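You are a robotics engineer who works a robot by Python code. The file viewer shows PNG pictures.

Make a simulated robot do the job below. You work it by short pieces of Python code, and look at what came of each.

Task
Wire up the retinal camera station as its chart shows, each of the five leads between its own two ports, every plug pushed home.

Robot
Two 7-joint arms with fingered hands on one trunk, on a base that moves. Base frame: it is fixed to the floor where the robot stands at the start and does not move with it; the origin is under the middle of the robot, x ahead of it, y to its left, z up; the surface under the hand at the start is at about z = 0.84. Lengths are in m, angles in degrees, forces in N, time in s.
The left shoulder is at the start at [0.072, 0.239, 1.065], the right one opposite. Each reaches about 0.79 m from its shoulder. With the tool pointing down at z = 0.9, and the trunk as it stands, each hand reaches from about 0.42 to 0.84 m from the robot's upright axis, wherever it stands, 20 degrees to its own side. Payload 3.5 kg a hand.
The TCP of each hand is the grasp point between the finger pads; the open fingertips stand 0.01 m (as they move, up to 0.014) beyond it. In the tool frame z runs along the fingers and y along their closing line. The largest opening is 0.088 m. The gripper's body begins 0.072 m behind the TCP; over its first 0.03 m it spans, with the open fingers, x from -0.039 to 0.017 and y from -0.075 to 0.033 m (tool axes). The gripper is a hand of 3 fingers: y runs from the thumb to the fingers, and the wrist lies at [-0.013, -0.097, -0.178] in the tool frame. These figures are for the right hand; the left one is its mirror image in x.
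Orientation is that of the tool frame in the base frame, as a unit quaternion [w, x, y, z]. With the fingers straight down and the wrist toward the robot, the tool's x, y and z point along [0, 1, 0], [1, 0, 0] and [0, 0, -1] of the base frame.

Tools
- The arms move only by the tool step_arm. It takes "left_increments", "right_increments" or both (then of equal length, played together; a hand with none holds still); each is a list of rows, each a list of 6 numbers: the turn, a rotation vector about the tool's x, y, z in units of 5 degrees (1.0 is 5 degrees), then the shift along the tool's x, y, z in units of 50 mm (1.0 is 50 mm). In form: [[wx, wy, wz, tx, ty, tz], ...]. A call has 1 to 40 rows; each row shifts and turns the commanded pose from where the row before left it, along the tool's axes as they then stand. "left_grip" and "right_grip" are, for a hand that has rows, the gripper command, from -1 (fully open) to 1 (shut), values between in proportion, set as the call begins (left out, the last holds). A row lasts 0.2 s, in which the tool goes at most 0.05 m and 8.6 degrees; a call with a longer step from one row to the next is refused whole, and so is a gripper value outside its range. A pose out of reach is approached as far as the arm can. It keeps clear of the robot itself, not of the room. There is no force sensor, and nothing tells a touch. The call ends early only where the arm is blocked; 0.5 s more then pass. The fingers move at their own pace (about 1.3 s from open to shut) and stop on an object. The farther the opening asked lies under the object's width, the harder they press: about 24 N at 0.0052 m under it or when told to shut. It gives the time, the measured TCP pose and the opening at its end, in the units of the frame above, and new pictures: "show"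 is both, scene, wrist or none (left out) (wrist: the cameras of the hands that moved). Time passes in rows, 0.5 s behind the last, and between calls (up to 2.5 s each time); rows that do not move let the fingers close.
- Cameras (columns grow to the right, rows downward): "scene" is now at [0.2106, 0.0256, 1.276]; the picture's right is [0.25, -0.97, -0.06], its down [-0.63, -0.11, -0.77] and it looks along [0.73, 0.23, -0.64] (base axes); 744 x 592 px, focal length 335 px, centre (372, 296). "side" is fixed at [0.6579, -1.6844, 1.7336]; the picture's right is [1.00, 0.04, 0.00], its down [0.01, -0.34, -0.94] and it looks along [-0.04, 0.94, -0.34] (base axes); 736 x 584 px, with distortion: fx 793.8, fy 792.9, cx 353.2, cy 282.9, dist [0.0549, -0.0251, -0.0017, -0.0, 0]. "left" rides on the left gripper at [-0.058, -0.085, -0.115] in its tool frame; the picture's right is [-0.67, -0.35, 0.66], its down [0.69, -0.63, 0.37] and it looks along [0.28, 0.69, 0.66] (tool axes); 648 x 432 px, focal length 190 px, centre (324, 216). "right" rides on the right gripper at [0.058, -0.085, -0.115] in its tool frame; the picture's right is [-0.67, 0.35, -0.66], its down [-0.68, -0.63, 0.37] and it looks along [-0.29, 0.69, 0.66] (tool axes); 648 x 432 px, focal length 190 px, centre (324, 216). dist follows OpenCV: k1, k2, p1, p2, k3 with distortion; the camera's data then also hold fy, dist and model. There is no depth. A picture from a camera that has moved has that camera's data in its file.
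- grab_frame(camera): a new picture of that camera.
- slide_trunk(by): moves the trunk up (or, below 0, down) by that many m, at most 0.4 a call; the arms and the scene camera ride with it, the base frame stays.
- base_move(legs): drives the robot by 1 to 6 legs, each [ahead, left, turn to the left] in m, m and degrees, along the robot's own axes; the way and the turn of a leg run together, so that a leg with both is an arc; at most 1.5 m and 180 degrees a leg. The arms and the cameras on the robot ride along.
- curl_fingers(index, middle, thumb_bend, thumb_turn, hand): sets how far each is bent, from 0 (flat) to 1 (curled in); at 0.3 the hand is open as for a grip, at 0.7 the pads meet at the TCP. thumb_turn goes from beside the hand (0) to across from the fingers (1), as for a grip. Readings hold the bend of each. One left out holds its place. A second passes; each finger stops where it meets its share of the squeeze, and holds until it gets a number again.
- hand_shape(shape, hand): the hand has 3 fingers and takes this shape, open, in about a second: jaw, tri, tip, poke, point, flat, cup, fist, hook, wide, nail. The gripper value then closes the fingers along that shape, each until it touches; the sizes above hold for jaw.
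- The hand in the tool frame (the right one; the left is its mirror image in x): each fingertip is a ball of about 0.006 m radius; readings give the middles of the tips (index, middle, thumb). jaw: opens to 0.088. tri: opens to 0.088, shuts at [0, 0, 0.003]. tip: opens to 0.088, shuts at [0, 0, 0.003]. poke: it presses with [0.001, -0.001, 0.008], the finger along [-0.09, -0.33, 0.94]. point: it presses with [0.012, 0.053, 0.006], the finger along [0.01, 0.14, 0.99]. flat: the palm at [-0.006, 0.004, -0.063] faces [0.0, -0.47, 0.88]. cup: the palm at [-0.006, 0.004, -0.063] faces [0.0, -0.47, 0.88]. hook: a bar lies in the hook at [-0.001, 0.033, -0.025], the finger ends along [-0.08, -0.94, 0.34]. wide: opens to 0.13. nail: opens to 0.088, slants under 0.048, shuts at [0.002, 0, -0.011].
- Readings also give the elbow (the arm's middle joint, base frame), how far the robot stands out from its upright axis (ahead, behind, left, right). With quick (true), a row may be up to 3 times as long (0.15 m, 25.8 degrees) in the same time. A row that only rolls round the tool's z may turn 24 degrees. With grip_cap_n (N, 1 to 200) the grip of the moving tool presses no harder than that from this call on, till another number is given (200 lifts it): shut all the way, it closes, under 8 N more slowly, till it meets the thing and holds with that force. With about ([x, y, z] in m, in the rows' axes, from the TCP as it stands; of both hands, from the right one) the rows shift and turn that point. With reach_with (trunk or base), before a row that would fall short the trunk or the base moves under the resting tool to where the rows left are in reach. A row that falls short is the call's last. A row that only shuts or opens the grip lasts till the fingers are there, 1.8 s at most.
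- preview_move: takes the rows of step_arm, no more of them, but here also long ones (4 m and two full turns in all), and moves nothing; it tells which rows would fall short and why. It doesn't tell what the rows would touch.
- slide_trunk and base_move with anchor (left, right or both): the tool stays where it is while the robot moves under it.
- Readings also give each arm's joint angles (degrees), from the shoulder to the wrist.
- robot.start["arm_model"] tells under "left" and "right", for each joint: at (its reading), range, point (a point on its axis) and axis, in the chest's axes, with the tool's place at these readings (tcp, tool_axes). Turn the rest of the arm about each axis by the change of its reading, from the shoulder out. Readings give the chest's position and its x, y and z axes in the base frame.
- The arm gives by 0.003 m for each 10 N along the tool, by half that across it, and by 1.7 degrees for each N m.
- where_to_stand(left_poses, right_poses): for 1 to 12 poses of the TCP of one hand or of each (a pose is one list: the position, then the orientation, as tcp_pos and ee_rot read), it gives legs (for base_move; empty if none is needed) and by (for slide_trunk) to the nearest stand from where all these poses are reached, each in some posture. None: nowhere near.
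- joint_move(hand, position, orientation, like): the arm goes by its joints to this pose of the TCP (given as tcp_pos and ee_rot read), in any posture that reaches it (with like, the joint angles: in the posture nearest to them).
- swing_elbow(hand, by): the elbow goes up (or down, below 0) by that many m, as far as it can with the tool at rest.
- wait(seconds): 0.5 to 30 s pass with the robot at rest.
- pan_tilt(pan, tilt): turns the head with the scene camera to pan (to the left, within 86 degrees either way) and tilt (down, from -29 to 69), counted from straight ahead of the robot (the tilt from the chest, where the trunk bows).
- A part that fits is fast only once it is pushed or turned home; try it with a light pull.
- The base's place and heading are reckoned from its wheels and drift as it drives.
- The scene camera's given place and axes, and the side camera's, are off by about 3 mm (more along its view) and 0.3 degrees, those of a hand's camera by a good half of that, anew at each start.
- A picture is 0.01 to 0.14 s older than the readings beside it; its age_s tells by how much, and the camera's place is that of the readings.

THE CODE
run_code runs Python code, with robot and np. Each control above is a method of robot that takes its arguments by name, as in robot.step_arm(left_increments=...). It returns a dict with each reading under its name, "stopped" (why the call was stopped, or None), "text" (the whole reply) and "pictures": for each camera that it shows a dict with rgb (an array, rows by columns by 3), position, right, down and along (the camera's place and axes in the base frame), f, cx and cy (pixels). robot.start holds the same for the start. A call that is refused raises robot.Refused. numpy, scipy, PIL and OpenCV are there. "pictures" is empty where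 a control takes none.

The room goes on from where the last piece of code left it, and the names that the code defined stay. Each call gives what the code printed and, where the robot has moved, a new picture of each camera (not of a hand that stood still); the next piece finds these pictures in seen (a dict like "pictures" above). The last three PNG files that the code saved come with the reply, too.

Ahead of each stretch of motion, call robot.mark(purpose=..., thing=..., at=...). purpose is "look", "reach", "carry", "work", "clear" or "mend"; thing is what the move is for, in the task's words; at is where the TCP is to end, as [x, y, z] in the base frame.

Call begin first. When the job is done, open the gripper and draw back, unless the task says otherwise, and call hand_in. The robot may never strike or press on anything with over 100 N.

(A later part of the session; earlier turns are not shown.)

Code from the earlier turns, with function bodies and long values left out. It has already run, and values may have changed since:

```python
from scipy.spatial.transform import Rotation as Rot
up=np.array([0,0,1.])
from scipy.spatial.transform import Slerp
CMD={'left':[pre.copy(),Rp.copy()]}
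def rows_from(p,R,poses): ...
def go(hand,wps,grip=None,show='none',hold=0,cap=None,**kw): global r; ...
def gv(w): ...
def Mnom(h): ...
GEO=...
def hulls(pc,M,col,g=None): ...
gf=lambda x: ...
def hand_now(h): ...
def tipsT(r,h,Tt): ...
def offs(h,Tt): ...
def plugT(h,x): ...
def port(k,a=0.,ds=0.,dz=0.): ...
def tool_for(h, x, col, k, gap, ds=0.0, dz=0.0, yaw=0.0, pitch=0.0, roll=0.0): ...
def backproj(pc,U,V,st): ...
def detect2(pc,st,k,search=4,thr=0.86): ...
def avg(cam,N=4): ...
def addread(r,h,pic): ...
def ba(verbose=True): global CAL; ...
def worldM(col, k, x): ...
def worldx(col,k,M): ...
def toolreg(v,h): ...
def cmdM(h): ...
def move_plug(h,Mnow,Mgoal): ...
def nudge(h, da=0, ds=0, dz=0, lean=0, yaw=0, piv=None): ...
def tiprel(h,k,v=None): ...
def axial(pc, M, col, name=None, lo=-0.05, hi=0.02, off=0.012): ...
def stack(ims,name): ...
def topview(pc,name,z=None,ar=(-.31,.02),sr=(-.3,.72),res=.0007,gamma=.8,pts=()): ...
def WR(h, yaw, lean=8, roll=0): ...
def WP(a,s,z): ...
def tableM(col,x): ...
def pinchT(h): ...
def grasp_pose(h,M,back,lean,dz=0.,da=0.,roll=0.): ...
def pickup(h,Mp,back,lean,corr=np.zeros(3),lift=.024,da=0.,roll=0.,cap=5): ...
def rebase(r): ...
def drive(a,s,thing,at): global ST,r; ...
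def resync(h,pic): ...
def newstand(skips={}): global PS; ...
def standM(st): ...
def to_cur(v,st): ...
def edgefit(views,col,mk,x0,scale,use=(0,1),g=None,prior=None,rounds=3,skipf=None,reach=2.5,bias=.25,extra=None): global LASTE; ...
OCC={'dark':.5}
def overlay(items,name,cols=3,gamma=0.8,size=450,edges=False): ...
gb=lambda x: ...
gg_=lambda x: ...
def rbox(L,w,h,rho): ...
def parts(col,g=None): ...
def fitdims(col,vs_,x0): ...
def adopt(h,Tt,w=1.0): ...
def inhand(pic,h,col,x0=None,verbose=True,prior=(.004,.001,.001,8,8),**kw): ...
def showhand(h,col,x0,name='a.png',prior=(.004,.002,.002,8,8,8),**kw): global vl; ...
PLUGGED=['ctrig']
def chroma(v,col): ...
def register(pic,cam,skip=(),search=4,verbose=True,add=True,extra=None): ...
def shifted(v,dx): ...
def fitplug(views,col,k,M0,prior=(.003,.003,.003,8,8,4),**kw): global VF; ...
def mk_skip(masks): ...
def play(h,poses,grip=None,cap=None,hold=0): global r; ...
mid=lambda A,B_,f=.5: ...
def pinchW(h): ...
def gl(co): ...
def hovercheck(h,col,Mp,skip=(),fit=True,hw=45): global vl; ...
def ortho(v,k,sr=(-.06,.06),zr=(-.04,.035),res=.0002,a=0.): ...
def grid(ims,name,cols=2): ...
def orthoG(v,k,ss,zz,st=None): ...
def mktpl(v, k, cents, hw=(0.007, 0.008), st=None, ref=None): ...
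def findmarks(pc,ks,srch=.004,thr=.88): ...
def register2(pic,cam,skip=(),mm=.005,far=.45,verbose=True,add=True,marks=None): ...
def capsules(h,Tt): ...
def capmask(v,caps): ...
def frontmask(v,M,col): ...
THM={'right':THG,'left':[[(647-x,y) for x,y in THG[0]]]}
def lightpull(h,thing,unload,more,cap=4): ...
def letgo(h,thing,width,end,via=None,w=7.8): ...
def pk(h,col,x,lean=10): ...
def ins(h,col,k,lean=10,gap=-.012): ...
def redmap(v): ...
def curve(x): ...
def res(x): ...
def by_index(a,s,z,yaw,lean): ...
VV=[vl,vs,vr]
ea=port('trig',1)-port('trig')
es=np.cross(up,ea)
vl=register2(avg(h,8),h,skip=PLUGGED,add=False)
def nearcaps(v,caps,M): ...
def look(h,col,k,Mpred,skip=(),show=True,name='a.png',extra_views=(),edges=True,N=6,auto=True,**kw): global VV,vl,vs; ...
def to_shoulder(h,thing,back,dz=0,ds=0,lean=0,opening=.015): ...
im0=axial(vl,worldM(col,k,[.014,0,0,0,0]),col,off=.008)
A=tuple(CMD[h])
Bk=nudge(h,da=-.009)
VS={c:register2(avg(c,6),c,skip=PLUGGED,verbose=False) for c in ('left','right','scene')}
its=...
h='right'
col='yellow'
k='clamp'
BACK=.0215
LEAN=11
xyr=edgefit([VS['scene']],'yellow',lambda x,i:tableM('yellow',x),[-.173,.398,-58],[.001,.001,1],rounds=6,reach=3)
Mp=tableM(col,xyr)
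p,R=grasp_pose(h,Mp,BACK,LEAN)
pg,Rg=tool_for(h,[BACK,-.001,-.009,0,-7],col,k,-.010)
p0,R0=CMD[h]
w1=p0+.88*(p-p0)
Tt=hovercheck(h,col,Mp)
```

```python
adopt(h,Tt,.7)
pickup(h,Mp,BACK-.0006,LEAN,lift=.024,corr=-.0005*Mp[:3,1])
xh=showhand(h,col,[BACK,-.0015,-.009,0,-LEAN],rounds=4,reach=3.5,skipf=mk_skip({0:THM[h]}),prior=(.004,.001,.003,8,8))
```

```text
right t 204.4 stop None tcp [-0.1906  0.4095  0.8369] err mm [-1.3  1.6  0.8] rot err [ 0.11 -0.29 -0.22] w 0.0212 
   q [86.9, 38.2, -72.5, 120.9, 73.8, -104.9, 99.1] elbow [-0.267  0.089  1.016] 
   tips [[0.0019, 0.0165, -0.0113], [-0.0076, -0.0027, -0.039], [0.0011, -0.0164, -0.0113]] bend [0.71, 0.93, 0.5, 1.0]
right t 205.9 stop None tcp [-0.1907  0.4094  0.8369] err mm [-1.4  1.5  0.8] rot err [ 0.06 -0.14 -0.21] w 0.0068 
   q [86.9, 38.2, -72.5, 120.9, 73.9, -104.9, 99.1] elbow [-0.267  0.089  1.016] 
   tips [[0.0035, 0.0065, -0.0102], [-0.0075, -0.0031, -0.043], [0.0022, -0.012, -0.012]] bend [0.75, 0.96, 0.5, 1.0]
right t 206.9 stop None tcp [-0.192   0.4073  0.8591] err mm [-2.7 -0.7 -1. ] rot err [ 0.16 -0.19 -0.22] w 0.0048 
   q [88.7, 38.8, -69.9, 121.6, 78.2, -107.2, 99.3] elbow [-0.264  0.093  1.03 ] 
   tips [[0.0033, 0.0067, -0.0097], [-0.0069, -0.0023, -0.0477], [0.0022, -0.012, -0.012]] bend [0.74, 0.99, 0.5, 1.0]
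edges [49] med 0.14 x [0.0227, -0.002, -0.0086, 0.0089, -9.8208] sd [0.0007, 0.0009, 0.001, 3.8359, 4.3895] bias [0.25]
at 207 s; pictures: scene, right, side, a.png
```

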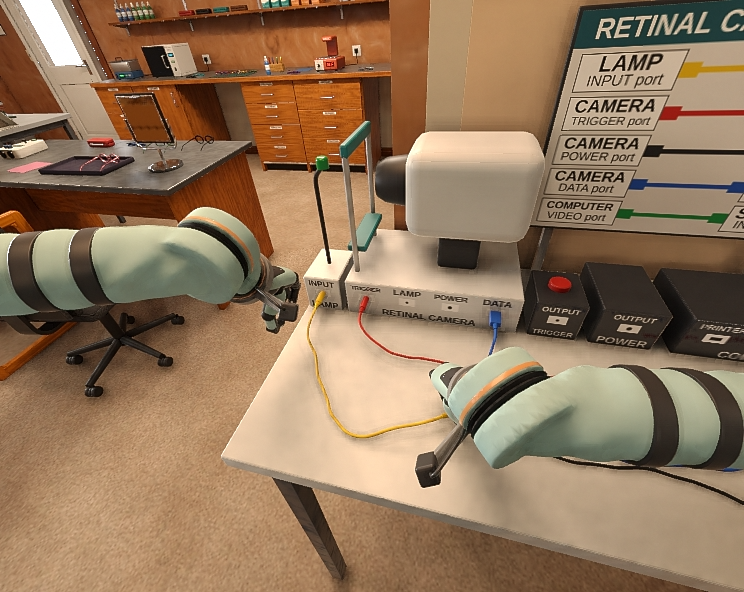

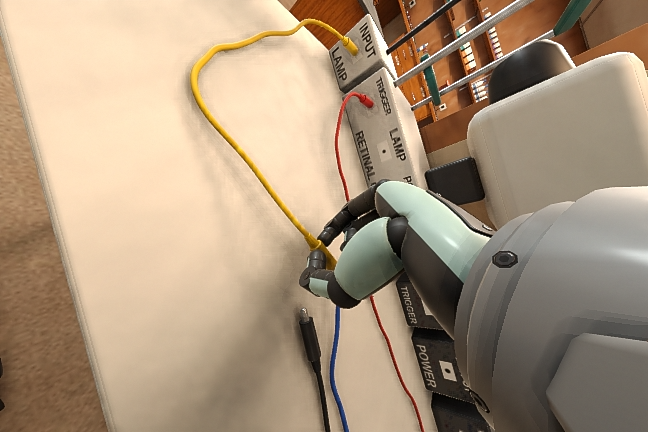

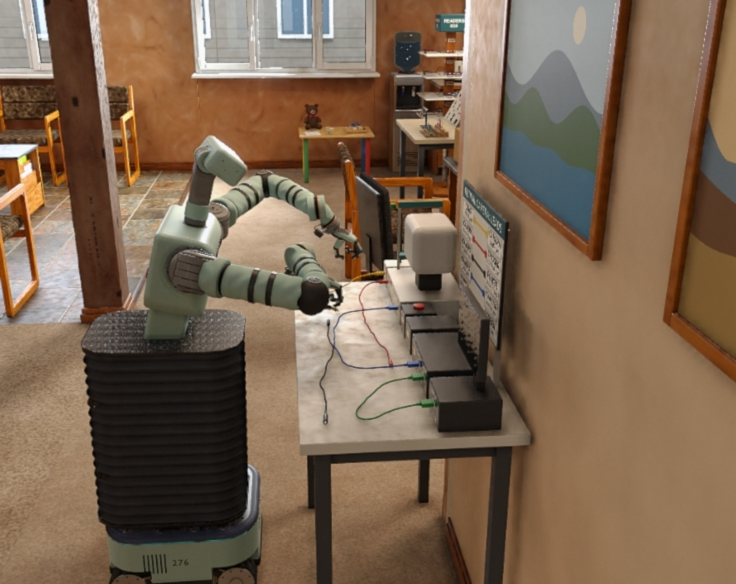

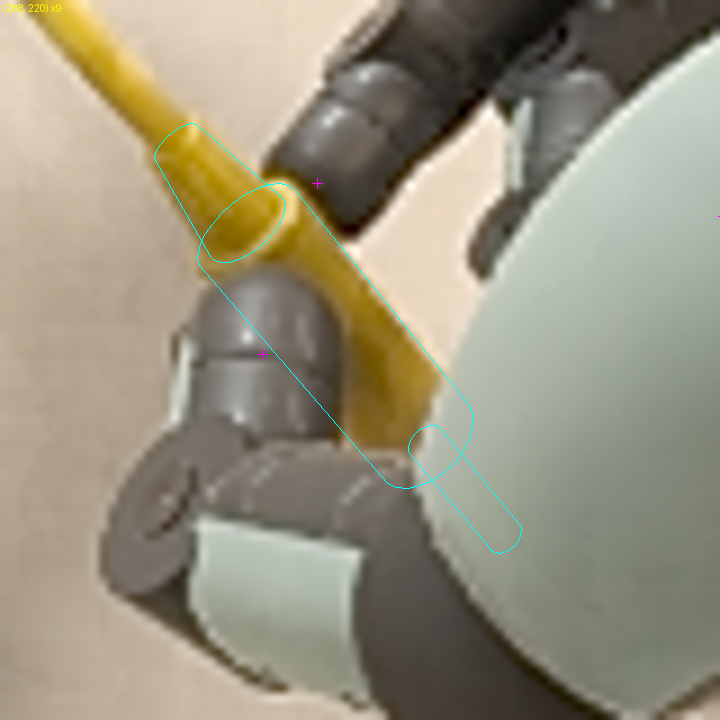

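```python
pg,Rg=tool_for(h,xh,col,k,.010)
p0,R0=CMD[h]; Rm=Slerp([0,1],Rot.from_matrix([R0,Rg]))([.45,.95]).as_matrix()
robot.mark(purpose='carry',thing='yellow lead, plug for the camera LAMP port',at=[float(x) for x in pg])
go(h,[(WP(-.145,.468,.88),Rm[0]),(pg-ea*.028-es*.003+up*.005,Rm[1]),(pg,Rg)],w=7.5,v=.028)
M,xw=look(h,col,k,cmdM(h)@plugT(h,xh),reach=4,extra_views=('left',))
```

```text
right t 209.4 stop None tcp [-0.0482  0.5063  0.8731] err mm [ 1.1 -1.1 -0.5] rot err [-0.05  0.04 -0.11] w 0.0047 
   q [91.1, 18.4, -52.7, 59.3, 105.5, -76.5, -19.8] elbow [-0.261  0.194  1.015] 
   tips [[0.0033, 0.0067, -0.0097], [-0.0069, -0.0023, -0.0477], [0.0011, -0.0118, -0.0123]] bend [0.74, 0.99, 0.5, 1.0]
right before {'cpow': [0.8, 0.9]} ['cpow[18, 20] ncc 0.94 d [-0.4, 0.9]', 'cpow[23, -29] ncc 0.92 d [-0.2, 1.0]'] after [[0.1, 0.1], [-0.1, -0.3], [-0.1, 0.1]] dx [-0.5 -0.3  0.3 -0.  -0.6 -0.2]
   edges [52, 7, 34] med 0.11 bias [ 0.1  -0.03  0.14] cam chi [0.2, 0.1, 0.2]
   tip mm [-9.   2.   0.4] yaw,pitch,roll [1.  2.6] sd [0.5 0.3 0.4] [0.2 0.4]
   in hand: front [-20.9  -0.7  -4.5] axis [-0.992  0.017  0.124] reg-cmd [0.4 0.5 0. ] 
   tips [[-47.7, 9.1, 0.9], [-44.1, 0.1, 40.0], [-46.0, -9.4, 3.8]]
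at 209 s; pictures: scene, right, side, a.png
```

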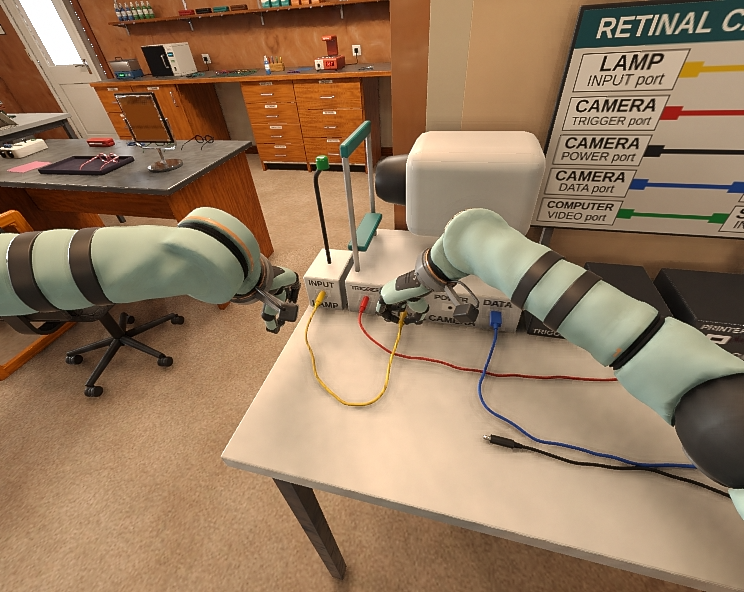

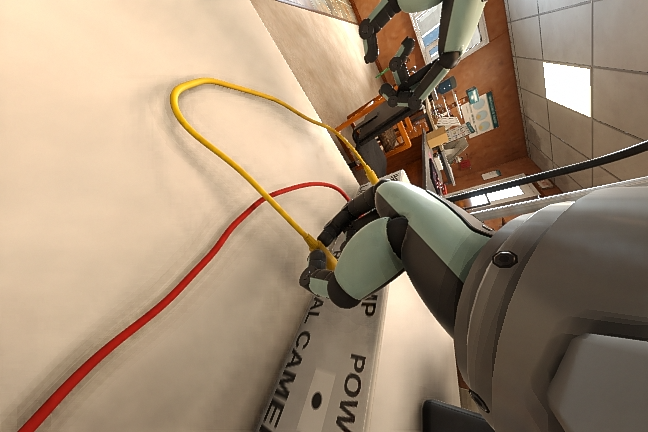

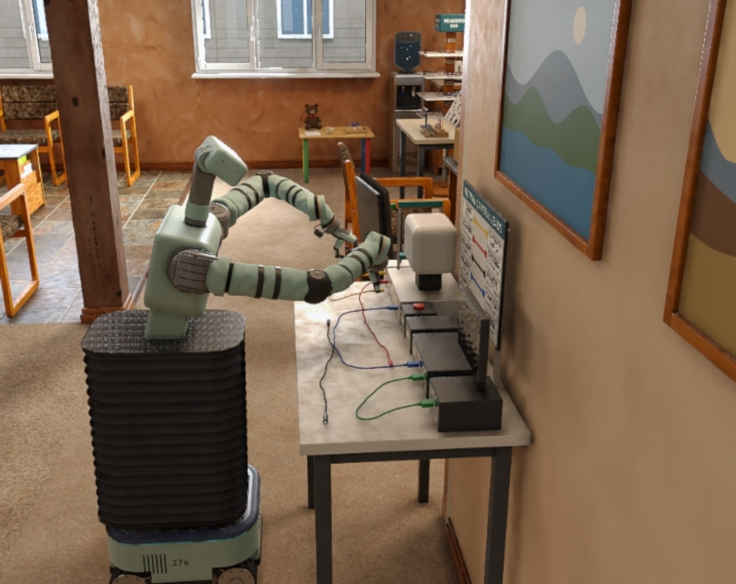

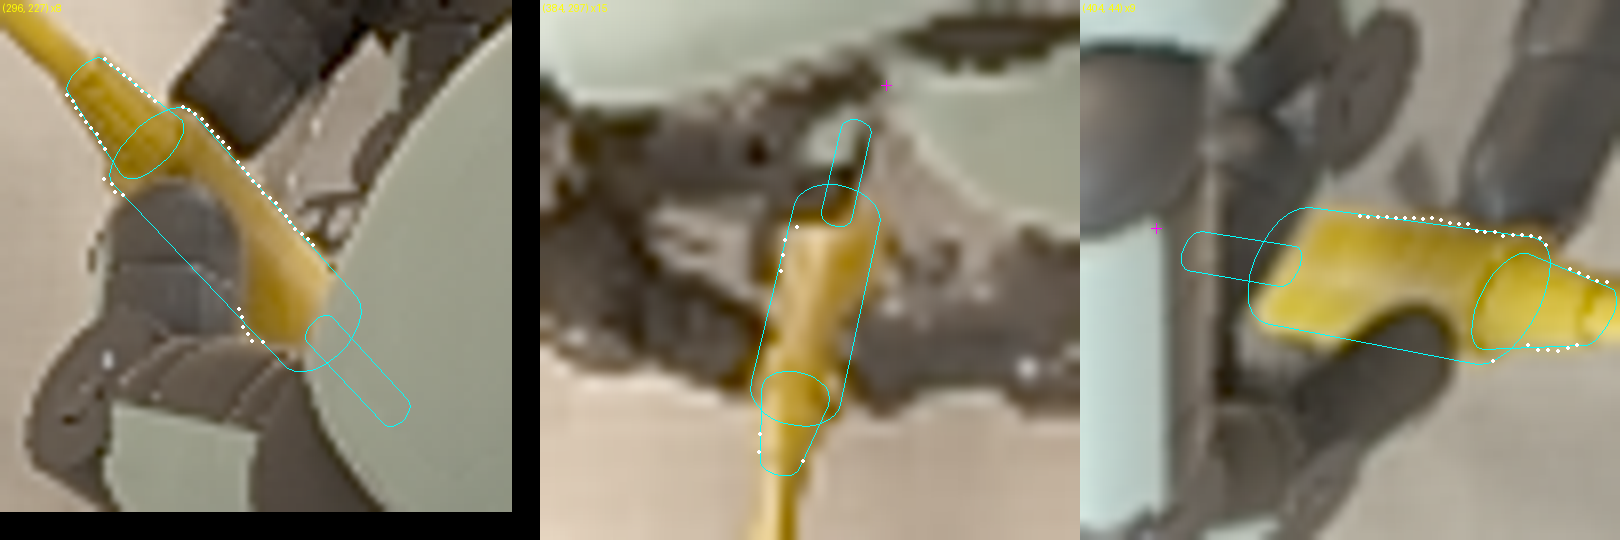

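```python
Mg=worldM(col,k,[-.0035,0.0001,0,0,1.])
pg,Rg=move_plug(h,M,Mg)
robot.mark(purpose='carry',thing='yellow lead, plug for the camera LAMP port',at=[float(x) for x in pg])
go(h,[(pg,Rg)],N=2)
M,xw=look(h,col,k,Mg,reach=3,extra_views=('left',))
```

```text
right t 210.3 stop None tcp [-0.0441  0.5075  0.8742] err mm [-0.   1.4  0. ] rot err [-0.13 -0.05 -0.15] w 0.0054 
   q [92.0, 17.1, -52.1, 55.4, 107.1, -77.5, -20.7] elbow [-0.258  0.199  1.015] 
   tips [[0.0033, 0.0067, -0.0097], [-0.0069, -0.0023, -0.0477], [0.0011, -0.0118, -0.0123]] bend [0.75, 0.99, 0.5, 1.0]
right before {'cpow': [-0.2, 2.2]} ['cpow[18, 20] ncc 0.95 d [-1.3, 0.0]', 'cpow[23, -29] ncc 0.92 d [-1.2, 0.8]'] after [[-0.0, 0.2], [0.2, -0.4], [-0.2, -0.1]] dx [ 0.2 -1.5 -0.2  0.4 -0.3 -0.2]
   edges [47, 6, 32] med 0.12 bias [0.12 0.01 0.29] cam chi [0.3, 0.0, 0.3]
   tip mm [-3.1  1.3  0.1] yaw,pitch,roll [-0.7  1. ] sd [0.5 0.3 0.5] [0.3 0.4]
   in hand: front [-20.6  -1.3  -5.2] axis [-0.992  0.001  0.127] reg-cmd [ 1.2  2.5 -0.6] 
   tips [[-41.3, 9.9, 0.8], [-36.8, 0.8, 39.9], [-39.7, -8.6, 3.7]]
at 210 s; pictures: scene, right, side, a.png
```

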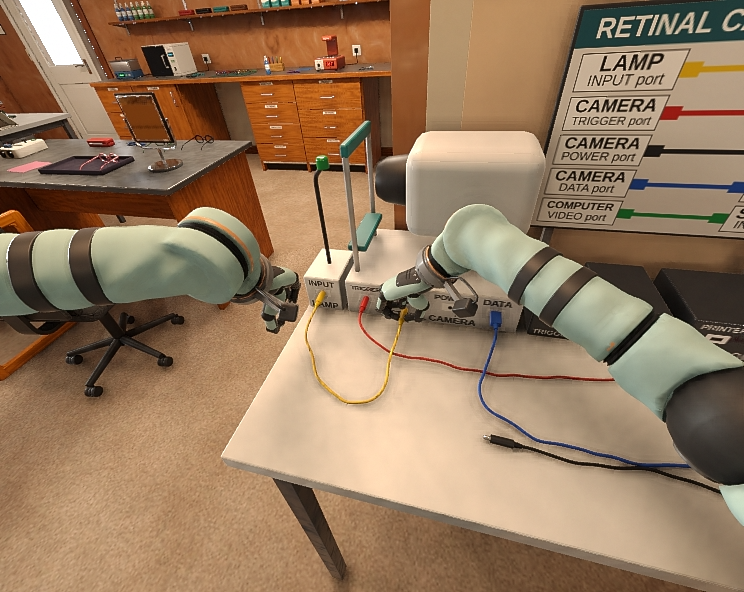

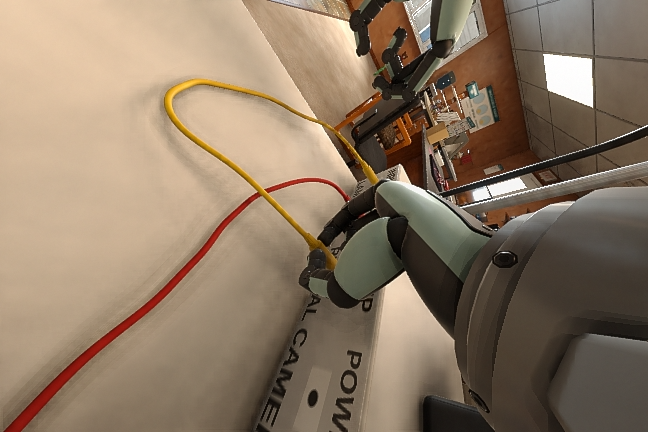

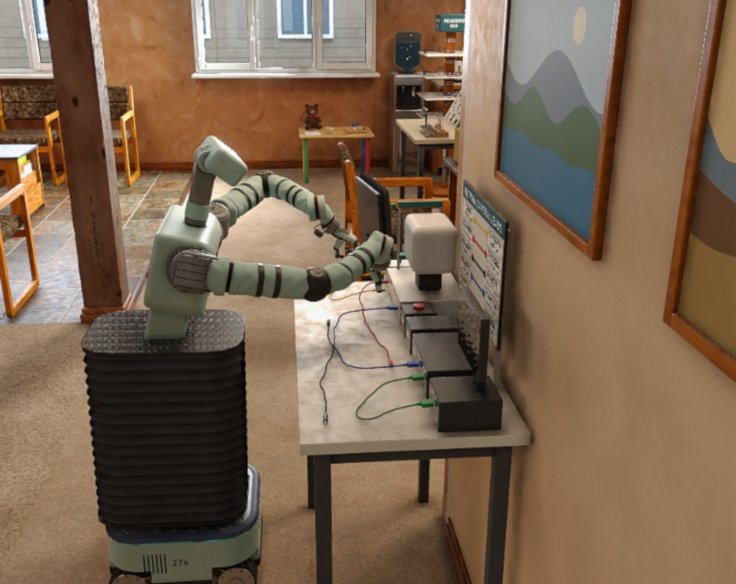

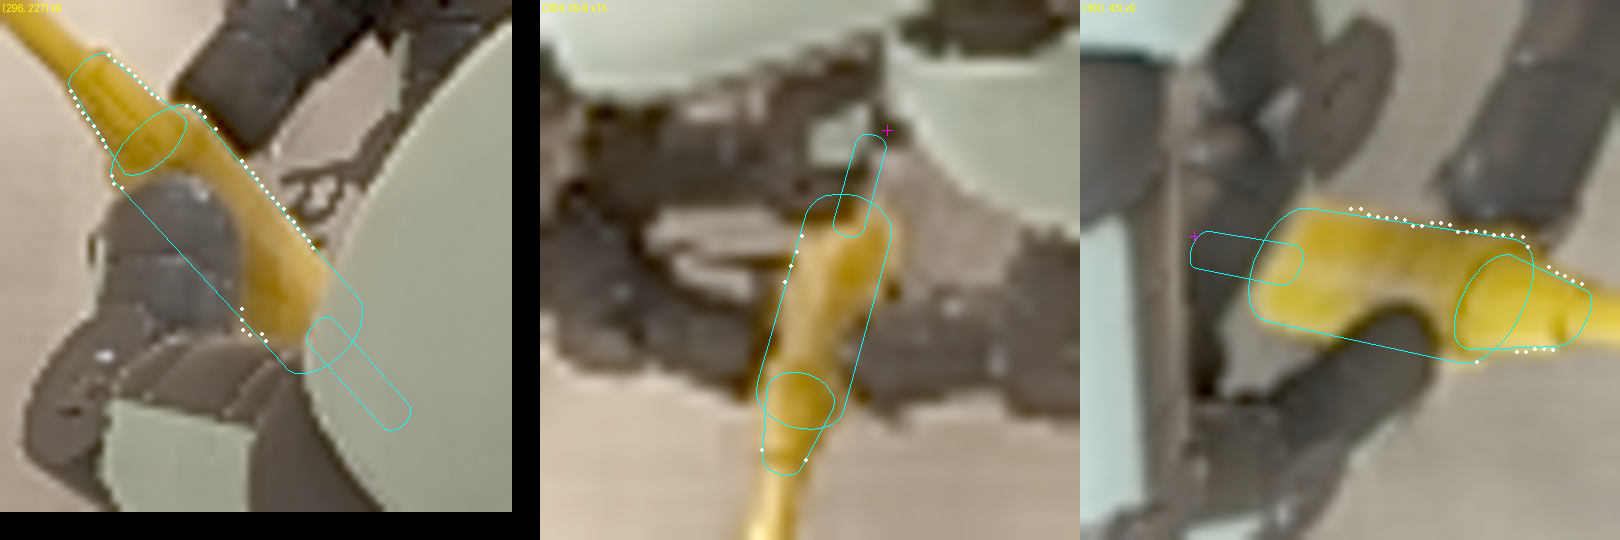

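```python
wp=[move_plug(h,M,worldM(col,k,x)) for x in ([-.002,.0003,0,-.7,1.],[.0035,.0003,0,-.7,1.])]
robot.mark(purpose='work',thing='yellow lead, plug into the camera LAMP port',at=[float(x) for x in wp[-1][0]])
play(h,[wp[0],mid(wp[0],wp[1],.2),mid(wp[0],wp[1],.6),wp[1]])
M,xw=look(h,col,k,worldM(col,k,[.002,0,0,0,1]),reach=3.5,extra_views=('left',))
```

```text
right t 211.4 stop None tcp [-0.0369  0.5061  0.8725] err mm [ 0.5  1.1 -1.5] rot err [-0.13 -0.08 -0.1 ] w 0.0055 
   q [92.4, 16.4, -51.6, 52.8, 107.6, -77.8, -22.6] elbow [-0.257  0.206  1.019] 
   tips [[0.0033, 0.0067, -0.0097], [-0.0069, -0.0023, -0.0477], [0.0011, -0.0118, -0.0123]] bend [0.75, 0.99, 0.5, 1.0]
right before {'cpow': [0.1, 1.5]} ['cpow[18, 20] ncc 0.95 d [-0.9, 0.3]', 'cpow[23, -29] ncc 0.92 d [-0.8, 0.7]'] after [[-0.0, 0.1], [0.1, -0.3], [-0.1, -0.1]] dx [-0.  -0.9 -0.1  0.3 -0.2 -0.1]
   edges [46, 3, 33] med 0.14 bias [0.11 0.08 0.42] cam chi [0.4, 0.2, 0.4]
   tip mm [2.9 0.6 0.6] yaw,pitch,roll [1.6 2.7] sd [0.5 0.3 0.4] [0.3 0.4]
   in hand: front [-20.7  -0.2  -5.8] axis [-0.994  0.043  0.097] reg-cmd [ 0.6  1.1 -1. ] 
   tips [[-35.3, 7.4, 0.4], [-30.8, -1.6, 39.4], [-33.8, -11.1, 3.3]]
at 211 s; pictures: scene, right, side, a.png
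```

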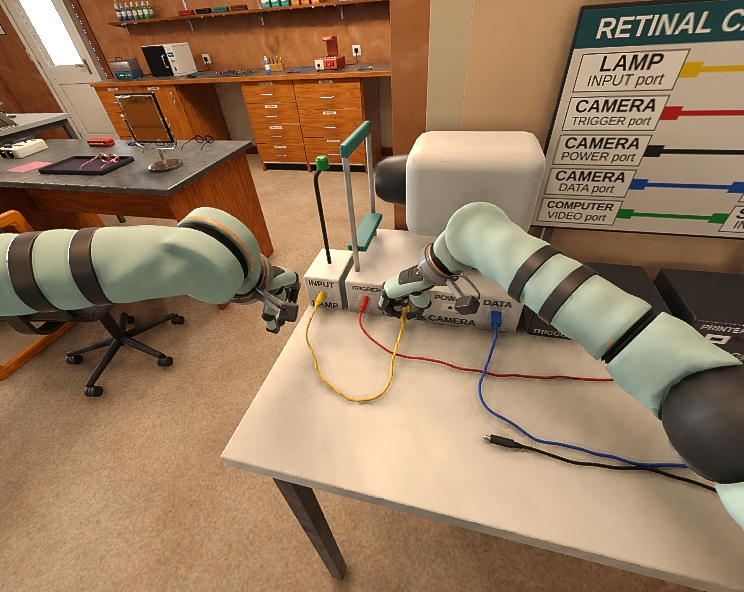

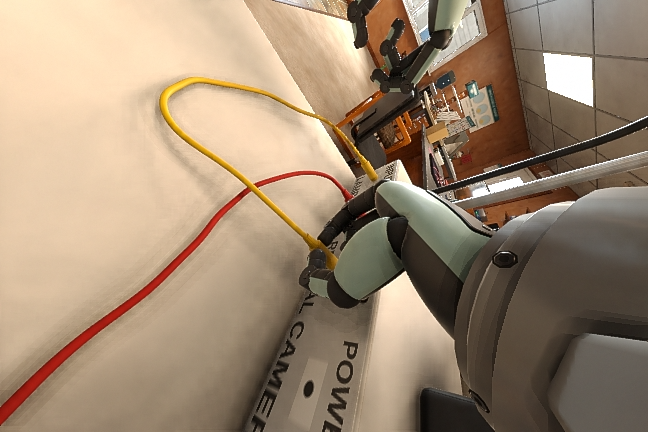

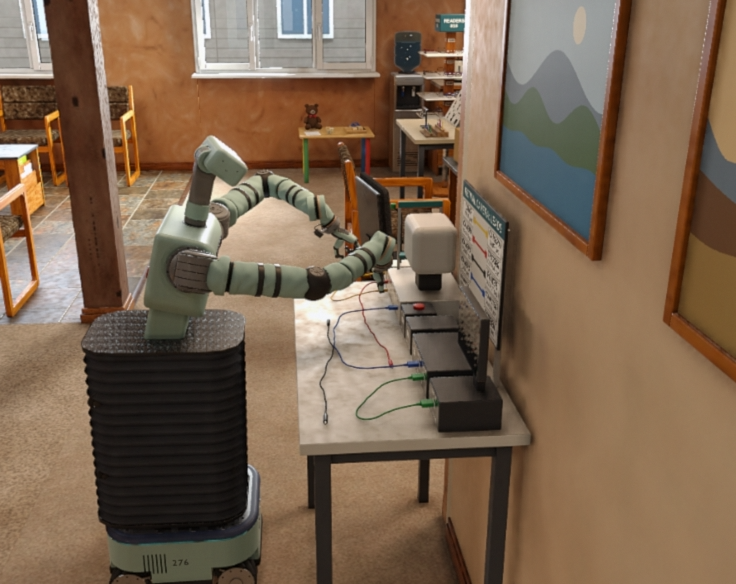

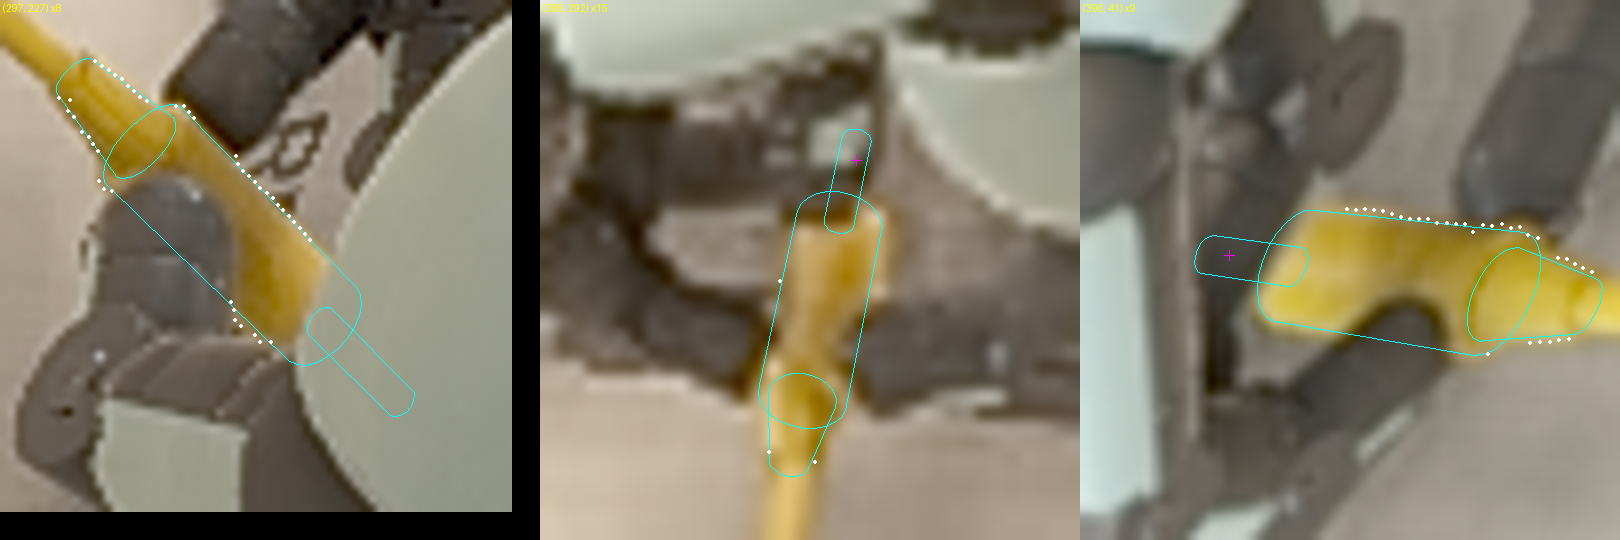

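```python
A=tuple(CMD[h]); Bk=nudge(h,da=.0075,ds=.0006,dz=.0006)
play(h,[mid(A,Bk,f) for f in (.25,.55,.85,1)],grip=1,cap=8)
M,xw=look(h,col,k,worldM(col,k,[.0085,0,0,0,1]),reach=3.5,extra_views=('left',))
```

```text
right t 212.7 stop None tcp [-0.0313  0.5072  0.8741] err mm [-1.4  1.5 -0.5] rot err [-0.24 -0.08 -0.1 ] w 0.0048 
   q [93.4, 14.9, -50.9, 48.7, 108.2, -78.1, -24.9] elbow [-0.257  0.214  1.022] 
   tips [[0.0033, 0.0067, -0.0097], [-0.0066, -0.0023, -0.0488], [0.0036, -0.0102, -0.0116]] bend [0.75, 1.0, 0.5, 1.0]
right before {'cpow': [2.4, -0.8]} ['cpow[18, 20] ncc 0.95 d [0.3, 1.3]', 'cpow[23, -29] ncc 0.92 d [0.4, 2.0]'] after [[-0.0, 0.1], [0.0, -0.3], [-0.1, -0.0]] dx [-1.1 -0.2 -0.6 -0.2 -0.7  0.2]
   edges [47, 4, 17] med 0.11 bias [0.2  0.1  0.43] cam chi [0.4, 0.0, 0.5]
   tip mm [7.9 0.7 0.4] yaw,pitch,roll [-1.2  0.7] sd [0.5 0.3 0.4] [0.3 0.4]
   in hand: front [-19.2  -1.2  -4.7] axis [-0.991 -0.007  0.133] reg-cmd [-0.6  2.4 -0.1] 
   tips [[-29.0, 9.3, 1.9], [-25.0, 0.1, 42.0], [-29.8, -7.6, 3.7]]
at 213 s; pictures: scene, right, side, a.png
```

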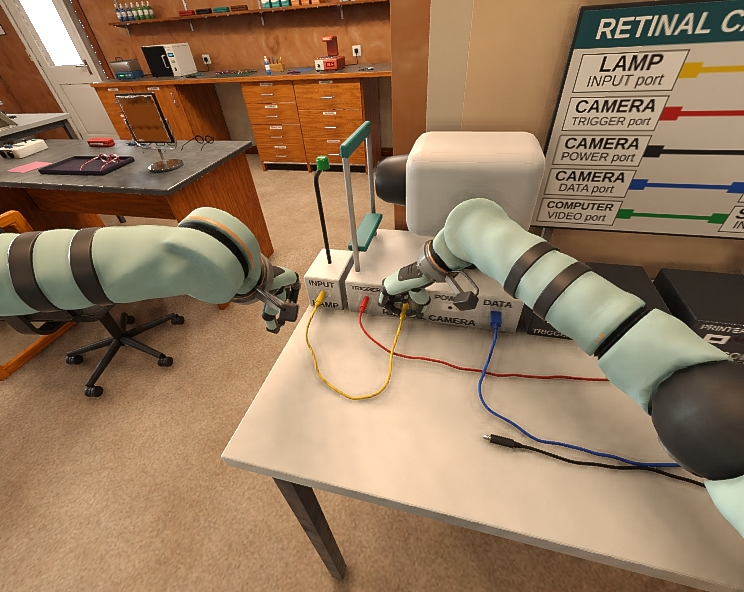

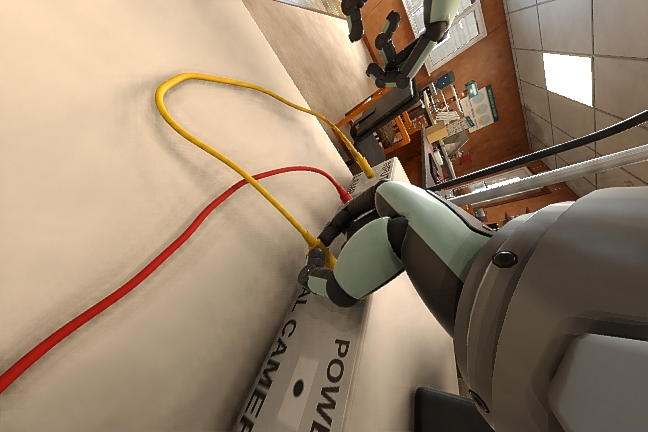

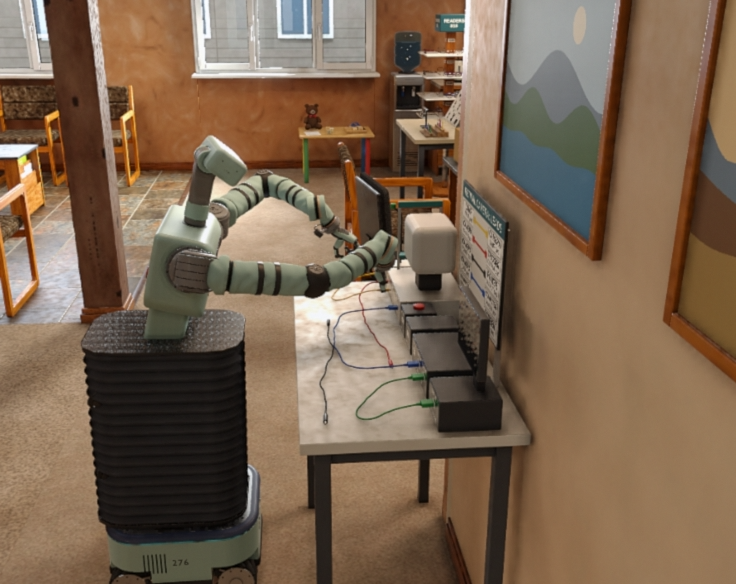

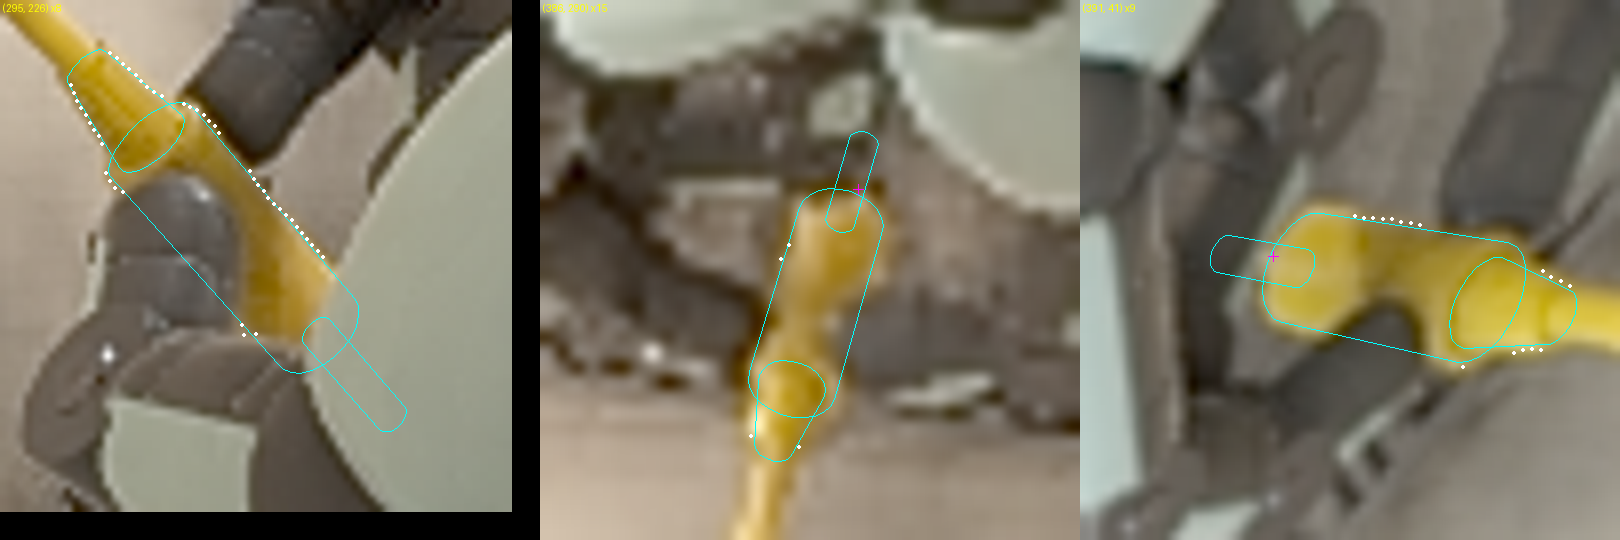

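```python
to_shoulder(h,'yellow lead, push the plug home in the camera LAMP port',.013,dz=-.0016,ds=-.0003,lean=0)
M,xw=look(h,col,k,M,reach=2.5,prior=(.002,.0005,.0005,2,2),extra_views=('left',))
```

```text
right t 215.1 stop None tcp [-0.044   0.5081  0.8713] err mm [-1.1  2.8 -1.7] rot err [-0.13 -0.08 -0.1 ] w 0.0154 
   q [91.8, 17.0, -51.8, 55.2, 106.8, -77.5, -20.9] elbow [-0.257  0.203  1.016] 
   tips [[0.0018, 0.0144, -0.0097], [-0.0069, -0.0028, -0.0406], [0.0022, -0.0149, -0.0116]] bend [0.72, 0.93, 0.5, 1.0]
right t 216.6 stop None tcp [-0.0442  0.5081  0.8713] err mm [-1.3  2.8 -1.7] rot err [-0.13 -0.08 -0.1 ] w 0.0031 
   q [91.7, 17.0, -51.8, 55.2, 106.8, -77.5, -20.9] elbow [-0.257  0.203  1.016] 
   tips [[0.0034, 0.0058, -0.0108], [-0.007, -0.0034, -0.0464], [0.0024, -0.0087, -0.0124]] bend [0.75, 0.98, 0.5, 1.0]
right before {'cpow': [-0.4, 2.3]} ['cpow[18, 20] ncc 0.95 d [-1.1, 0.3]', 'cpow[23, -29] ncc 0.92 d [-1.0, 0.3]'] after [[0.0, 0.1], [-0.1, -0.3], [-0.0, 0.1]] dx [ 0.1 -0.7  0.6  0.3 -0.1 -0.3]
   edges [14, 6, 18] med 0.15 bias [-0.15  0.09  0.27] cam chi [0.8, 0.8, 0.9]
   tip mm [8.9 0.8 0.4] yaw,pitch,roll [-0.4  0.4] sd [0.6 0.4 0.4] [0.7 0.8]
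   in hand: front [-32.6  -0.6  -5.1] axis [-0.991  0.006  0.137] reg-cmd [ 0.2  2.1 -0.7] 
   tips [[-41.4, 7.8, 0.8], [-36.4, -1.5, 37.5], [-40.9, -6.7, 2.5]]
at 217 s; pictures: scene, right, side, a.png
```

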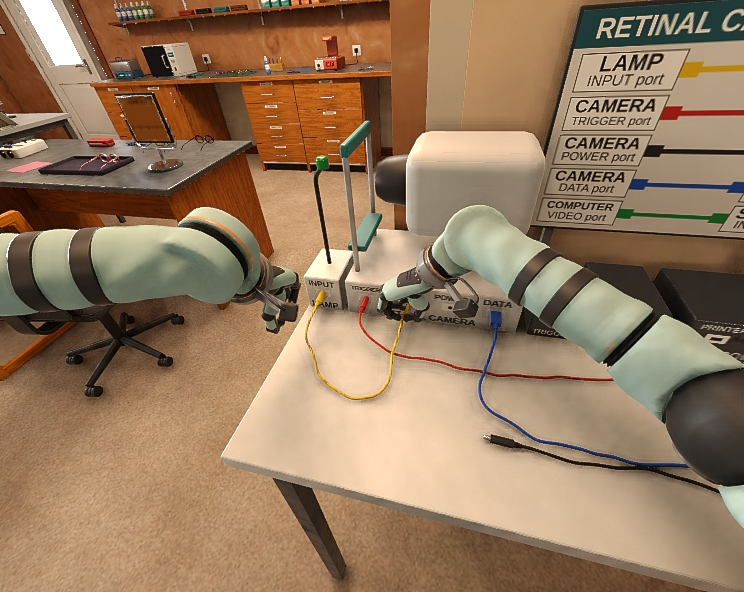

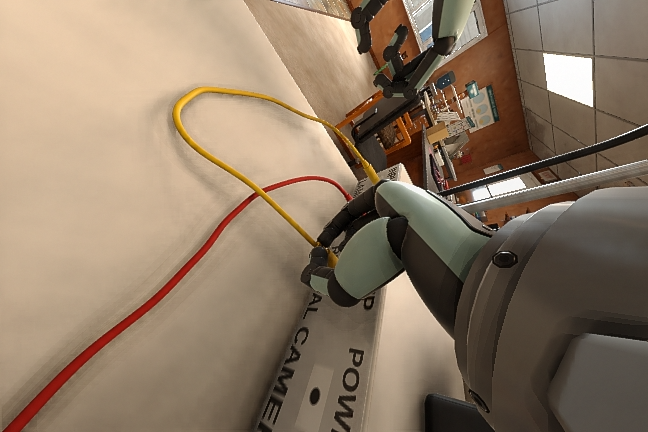

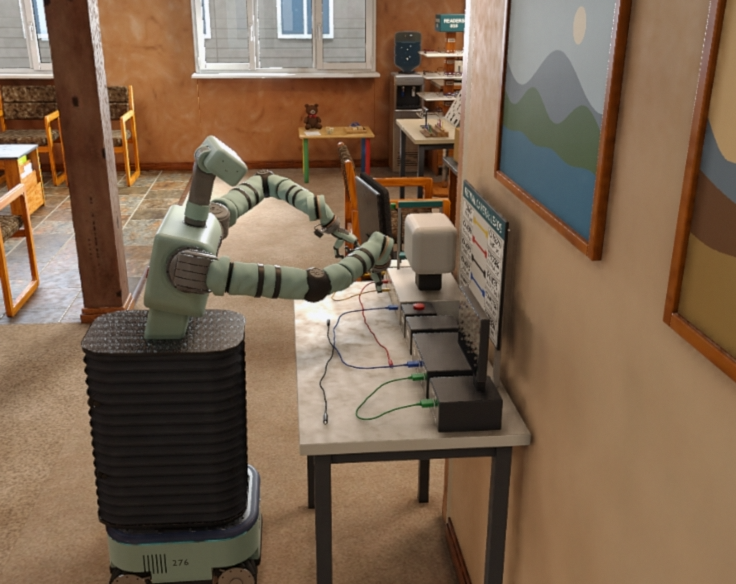

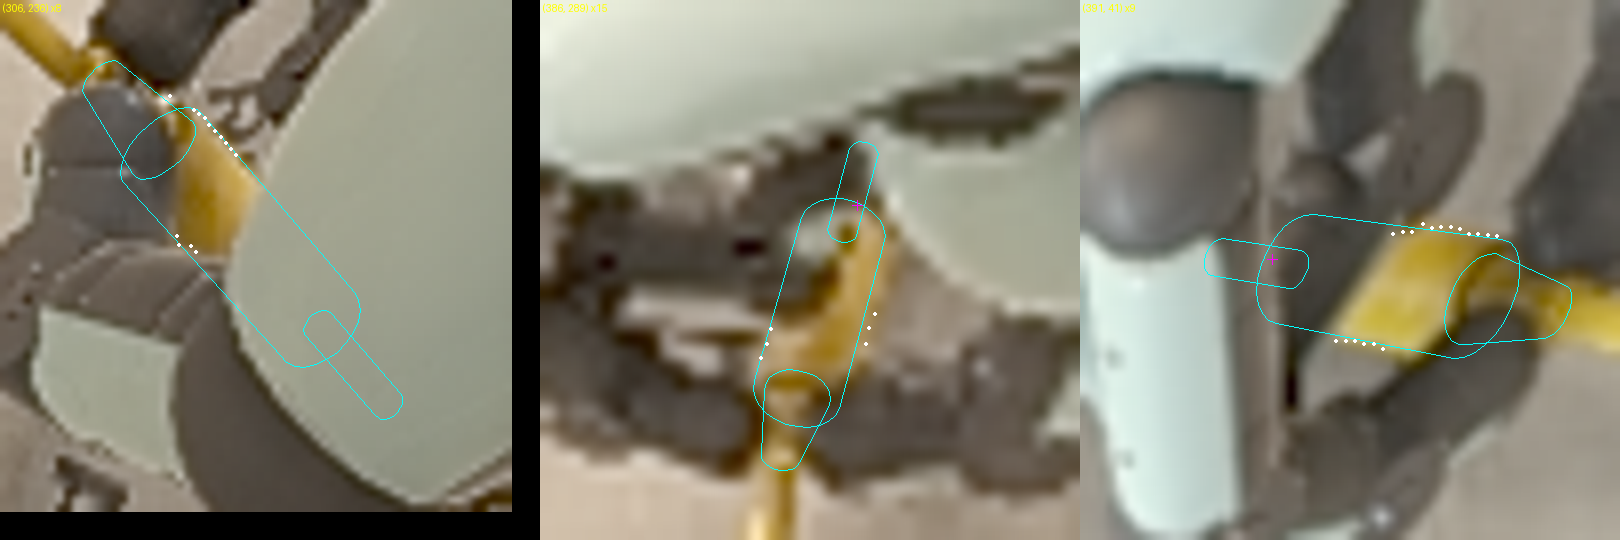

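```python
A=tuple(CMD[h]); Fw=nudge(h,da=.0138,dz=-.0008)
robot.mark(purpose='work',thing='yellow lead, push the plug home in the camera LAMP port',at=[float(x) for x in Fw[0]])
play(h,[mid(A,Fw,f) for f in (.2,.42,.62,.8,.92,1)])
M,xw=look(h,col,k,worldM(col,k,[.013,0,0,0,0]),reach=3,prior=(.003,.0005,.0005,2,2),extra_views=('left',))
stack([axial(v,worldM(col,k,[.014,0,0,0,0]),col,off=.009) for v in (vl,VV[2])],'b.png')
```

```text
right t 218.1 stop None tcp [-0.0336  0.5063  0.8726] err mm [-4.4  1.   0.4] rot err [-0.12 -0.19 -0.1 ] w 0.0026 
   q [92.9, 14.8, -50.7, 49.0, 107.8, -78.0, -25.0] elbow [-0.258  0.214  1.022] 
   tips [[0.003, 0.005, -0.0096], [-0.0073, -0.0021, -0.0414], [0.0027, -0.0111, -0.0122]] bend [0.75, 0.94, 0.5, 1.0]
right before {'cpow': [-0.1, 4.4]} ['cpow[18, 20] ncc 0.95 d [-2.1, 0.7]', 'cpow[23, -29] ncc 0.91 d [-2.1, 1.6]'] after [[0.0, 0.1], [0.1, -0.3], [-0.1, -0.1]] dx [ 0.  -2.   0.3  0.7 -0.3 -0.1]
   edges [27, 4, 15] med 0.16 bias [-0.12 -0.12  0.28] cam chi [1.2, 0.4, 0.4]
   tip mm [12.4  0.6  0.3] yaw,pitch,roll [0.4 2.2] sd [0.7 0.3 0.4] [0.3 0.5]
   in hand: front [-26.3  -1.7  -5.5] axis [-0.994  0.021  0.107] reg-cmd [-3.8  2.7  0.1] 
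   tips [[-31.1, 7.6, -0.4], [-25.7, 0.4, 32.5], [-31.4, -8.5, 2.2]]
at 218 s; pictures: scene, right, side, a.png, b.png
```

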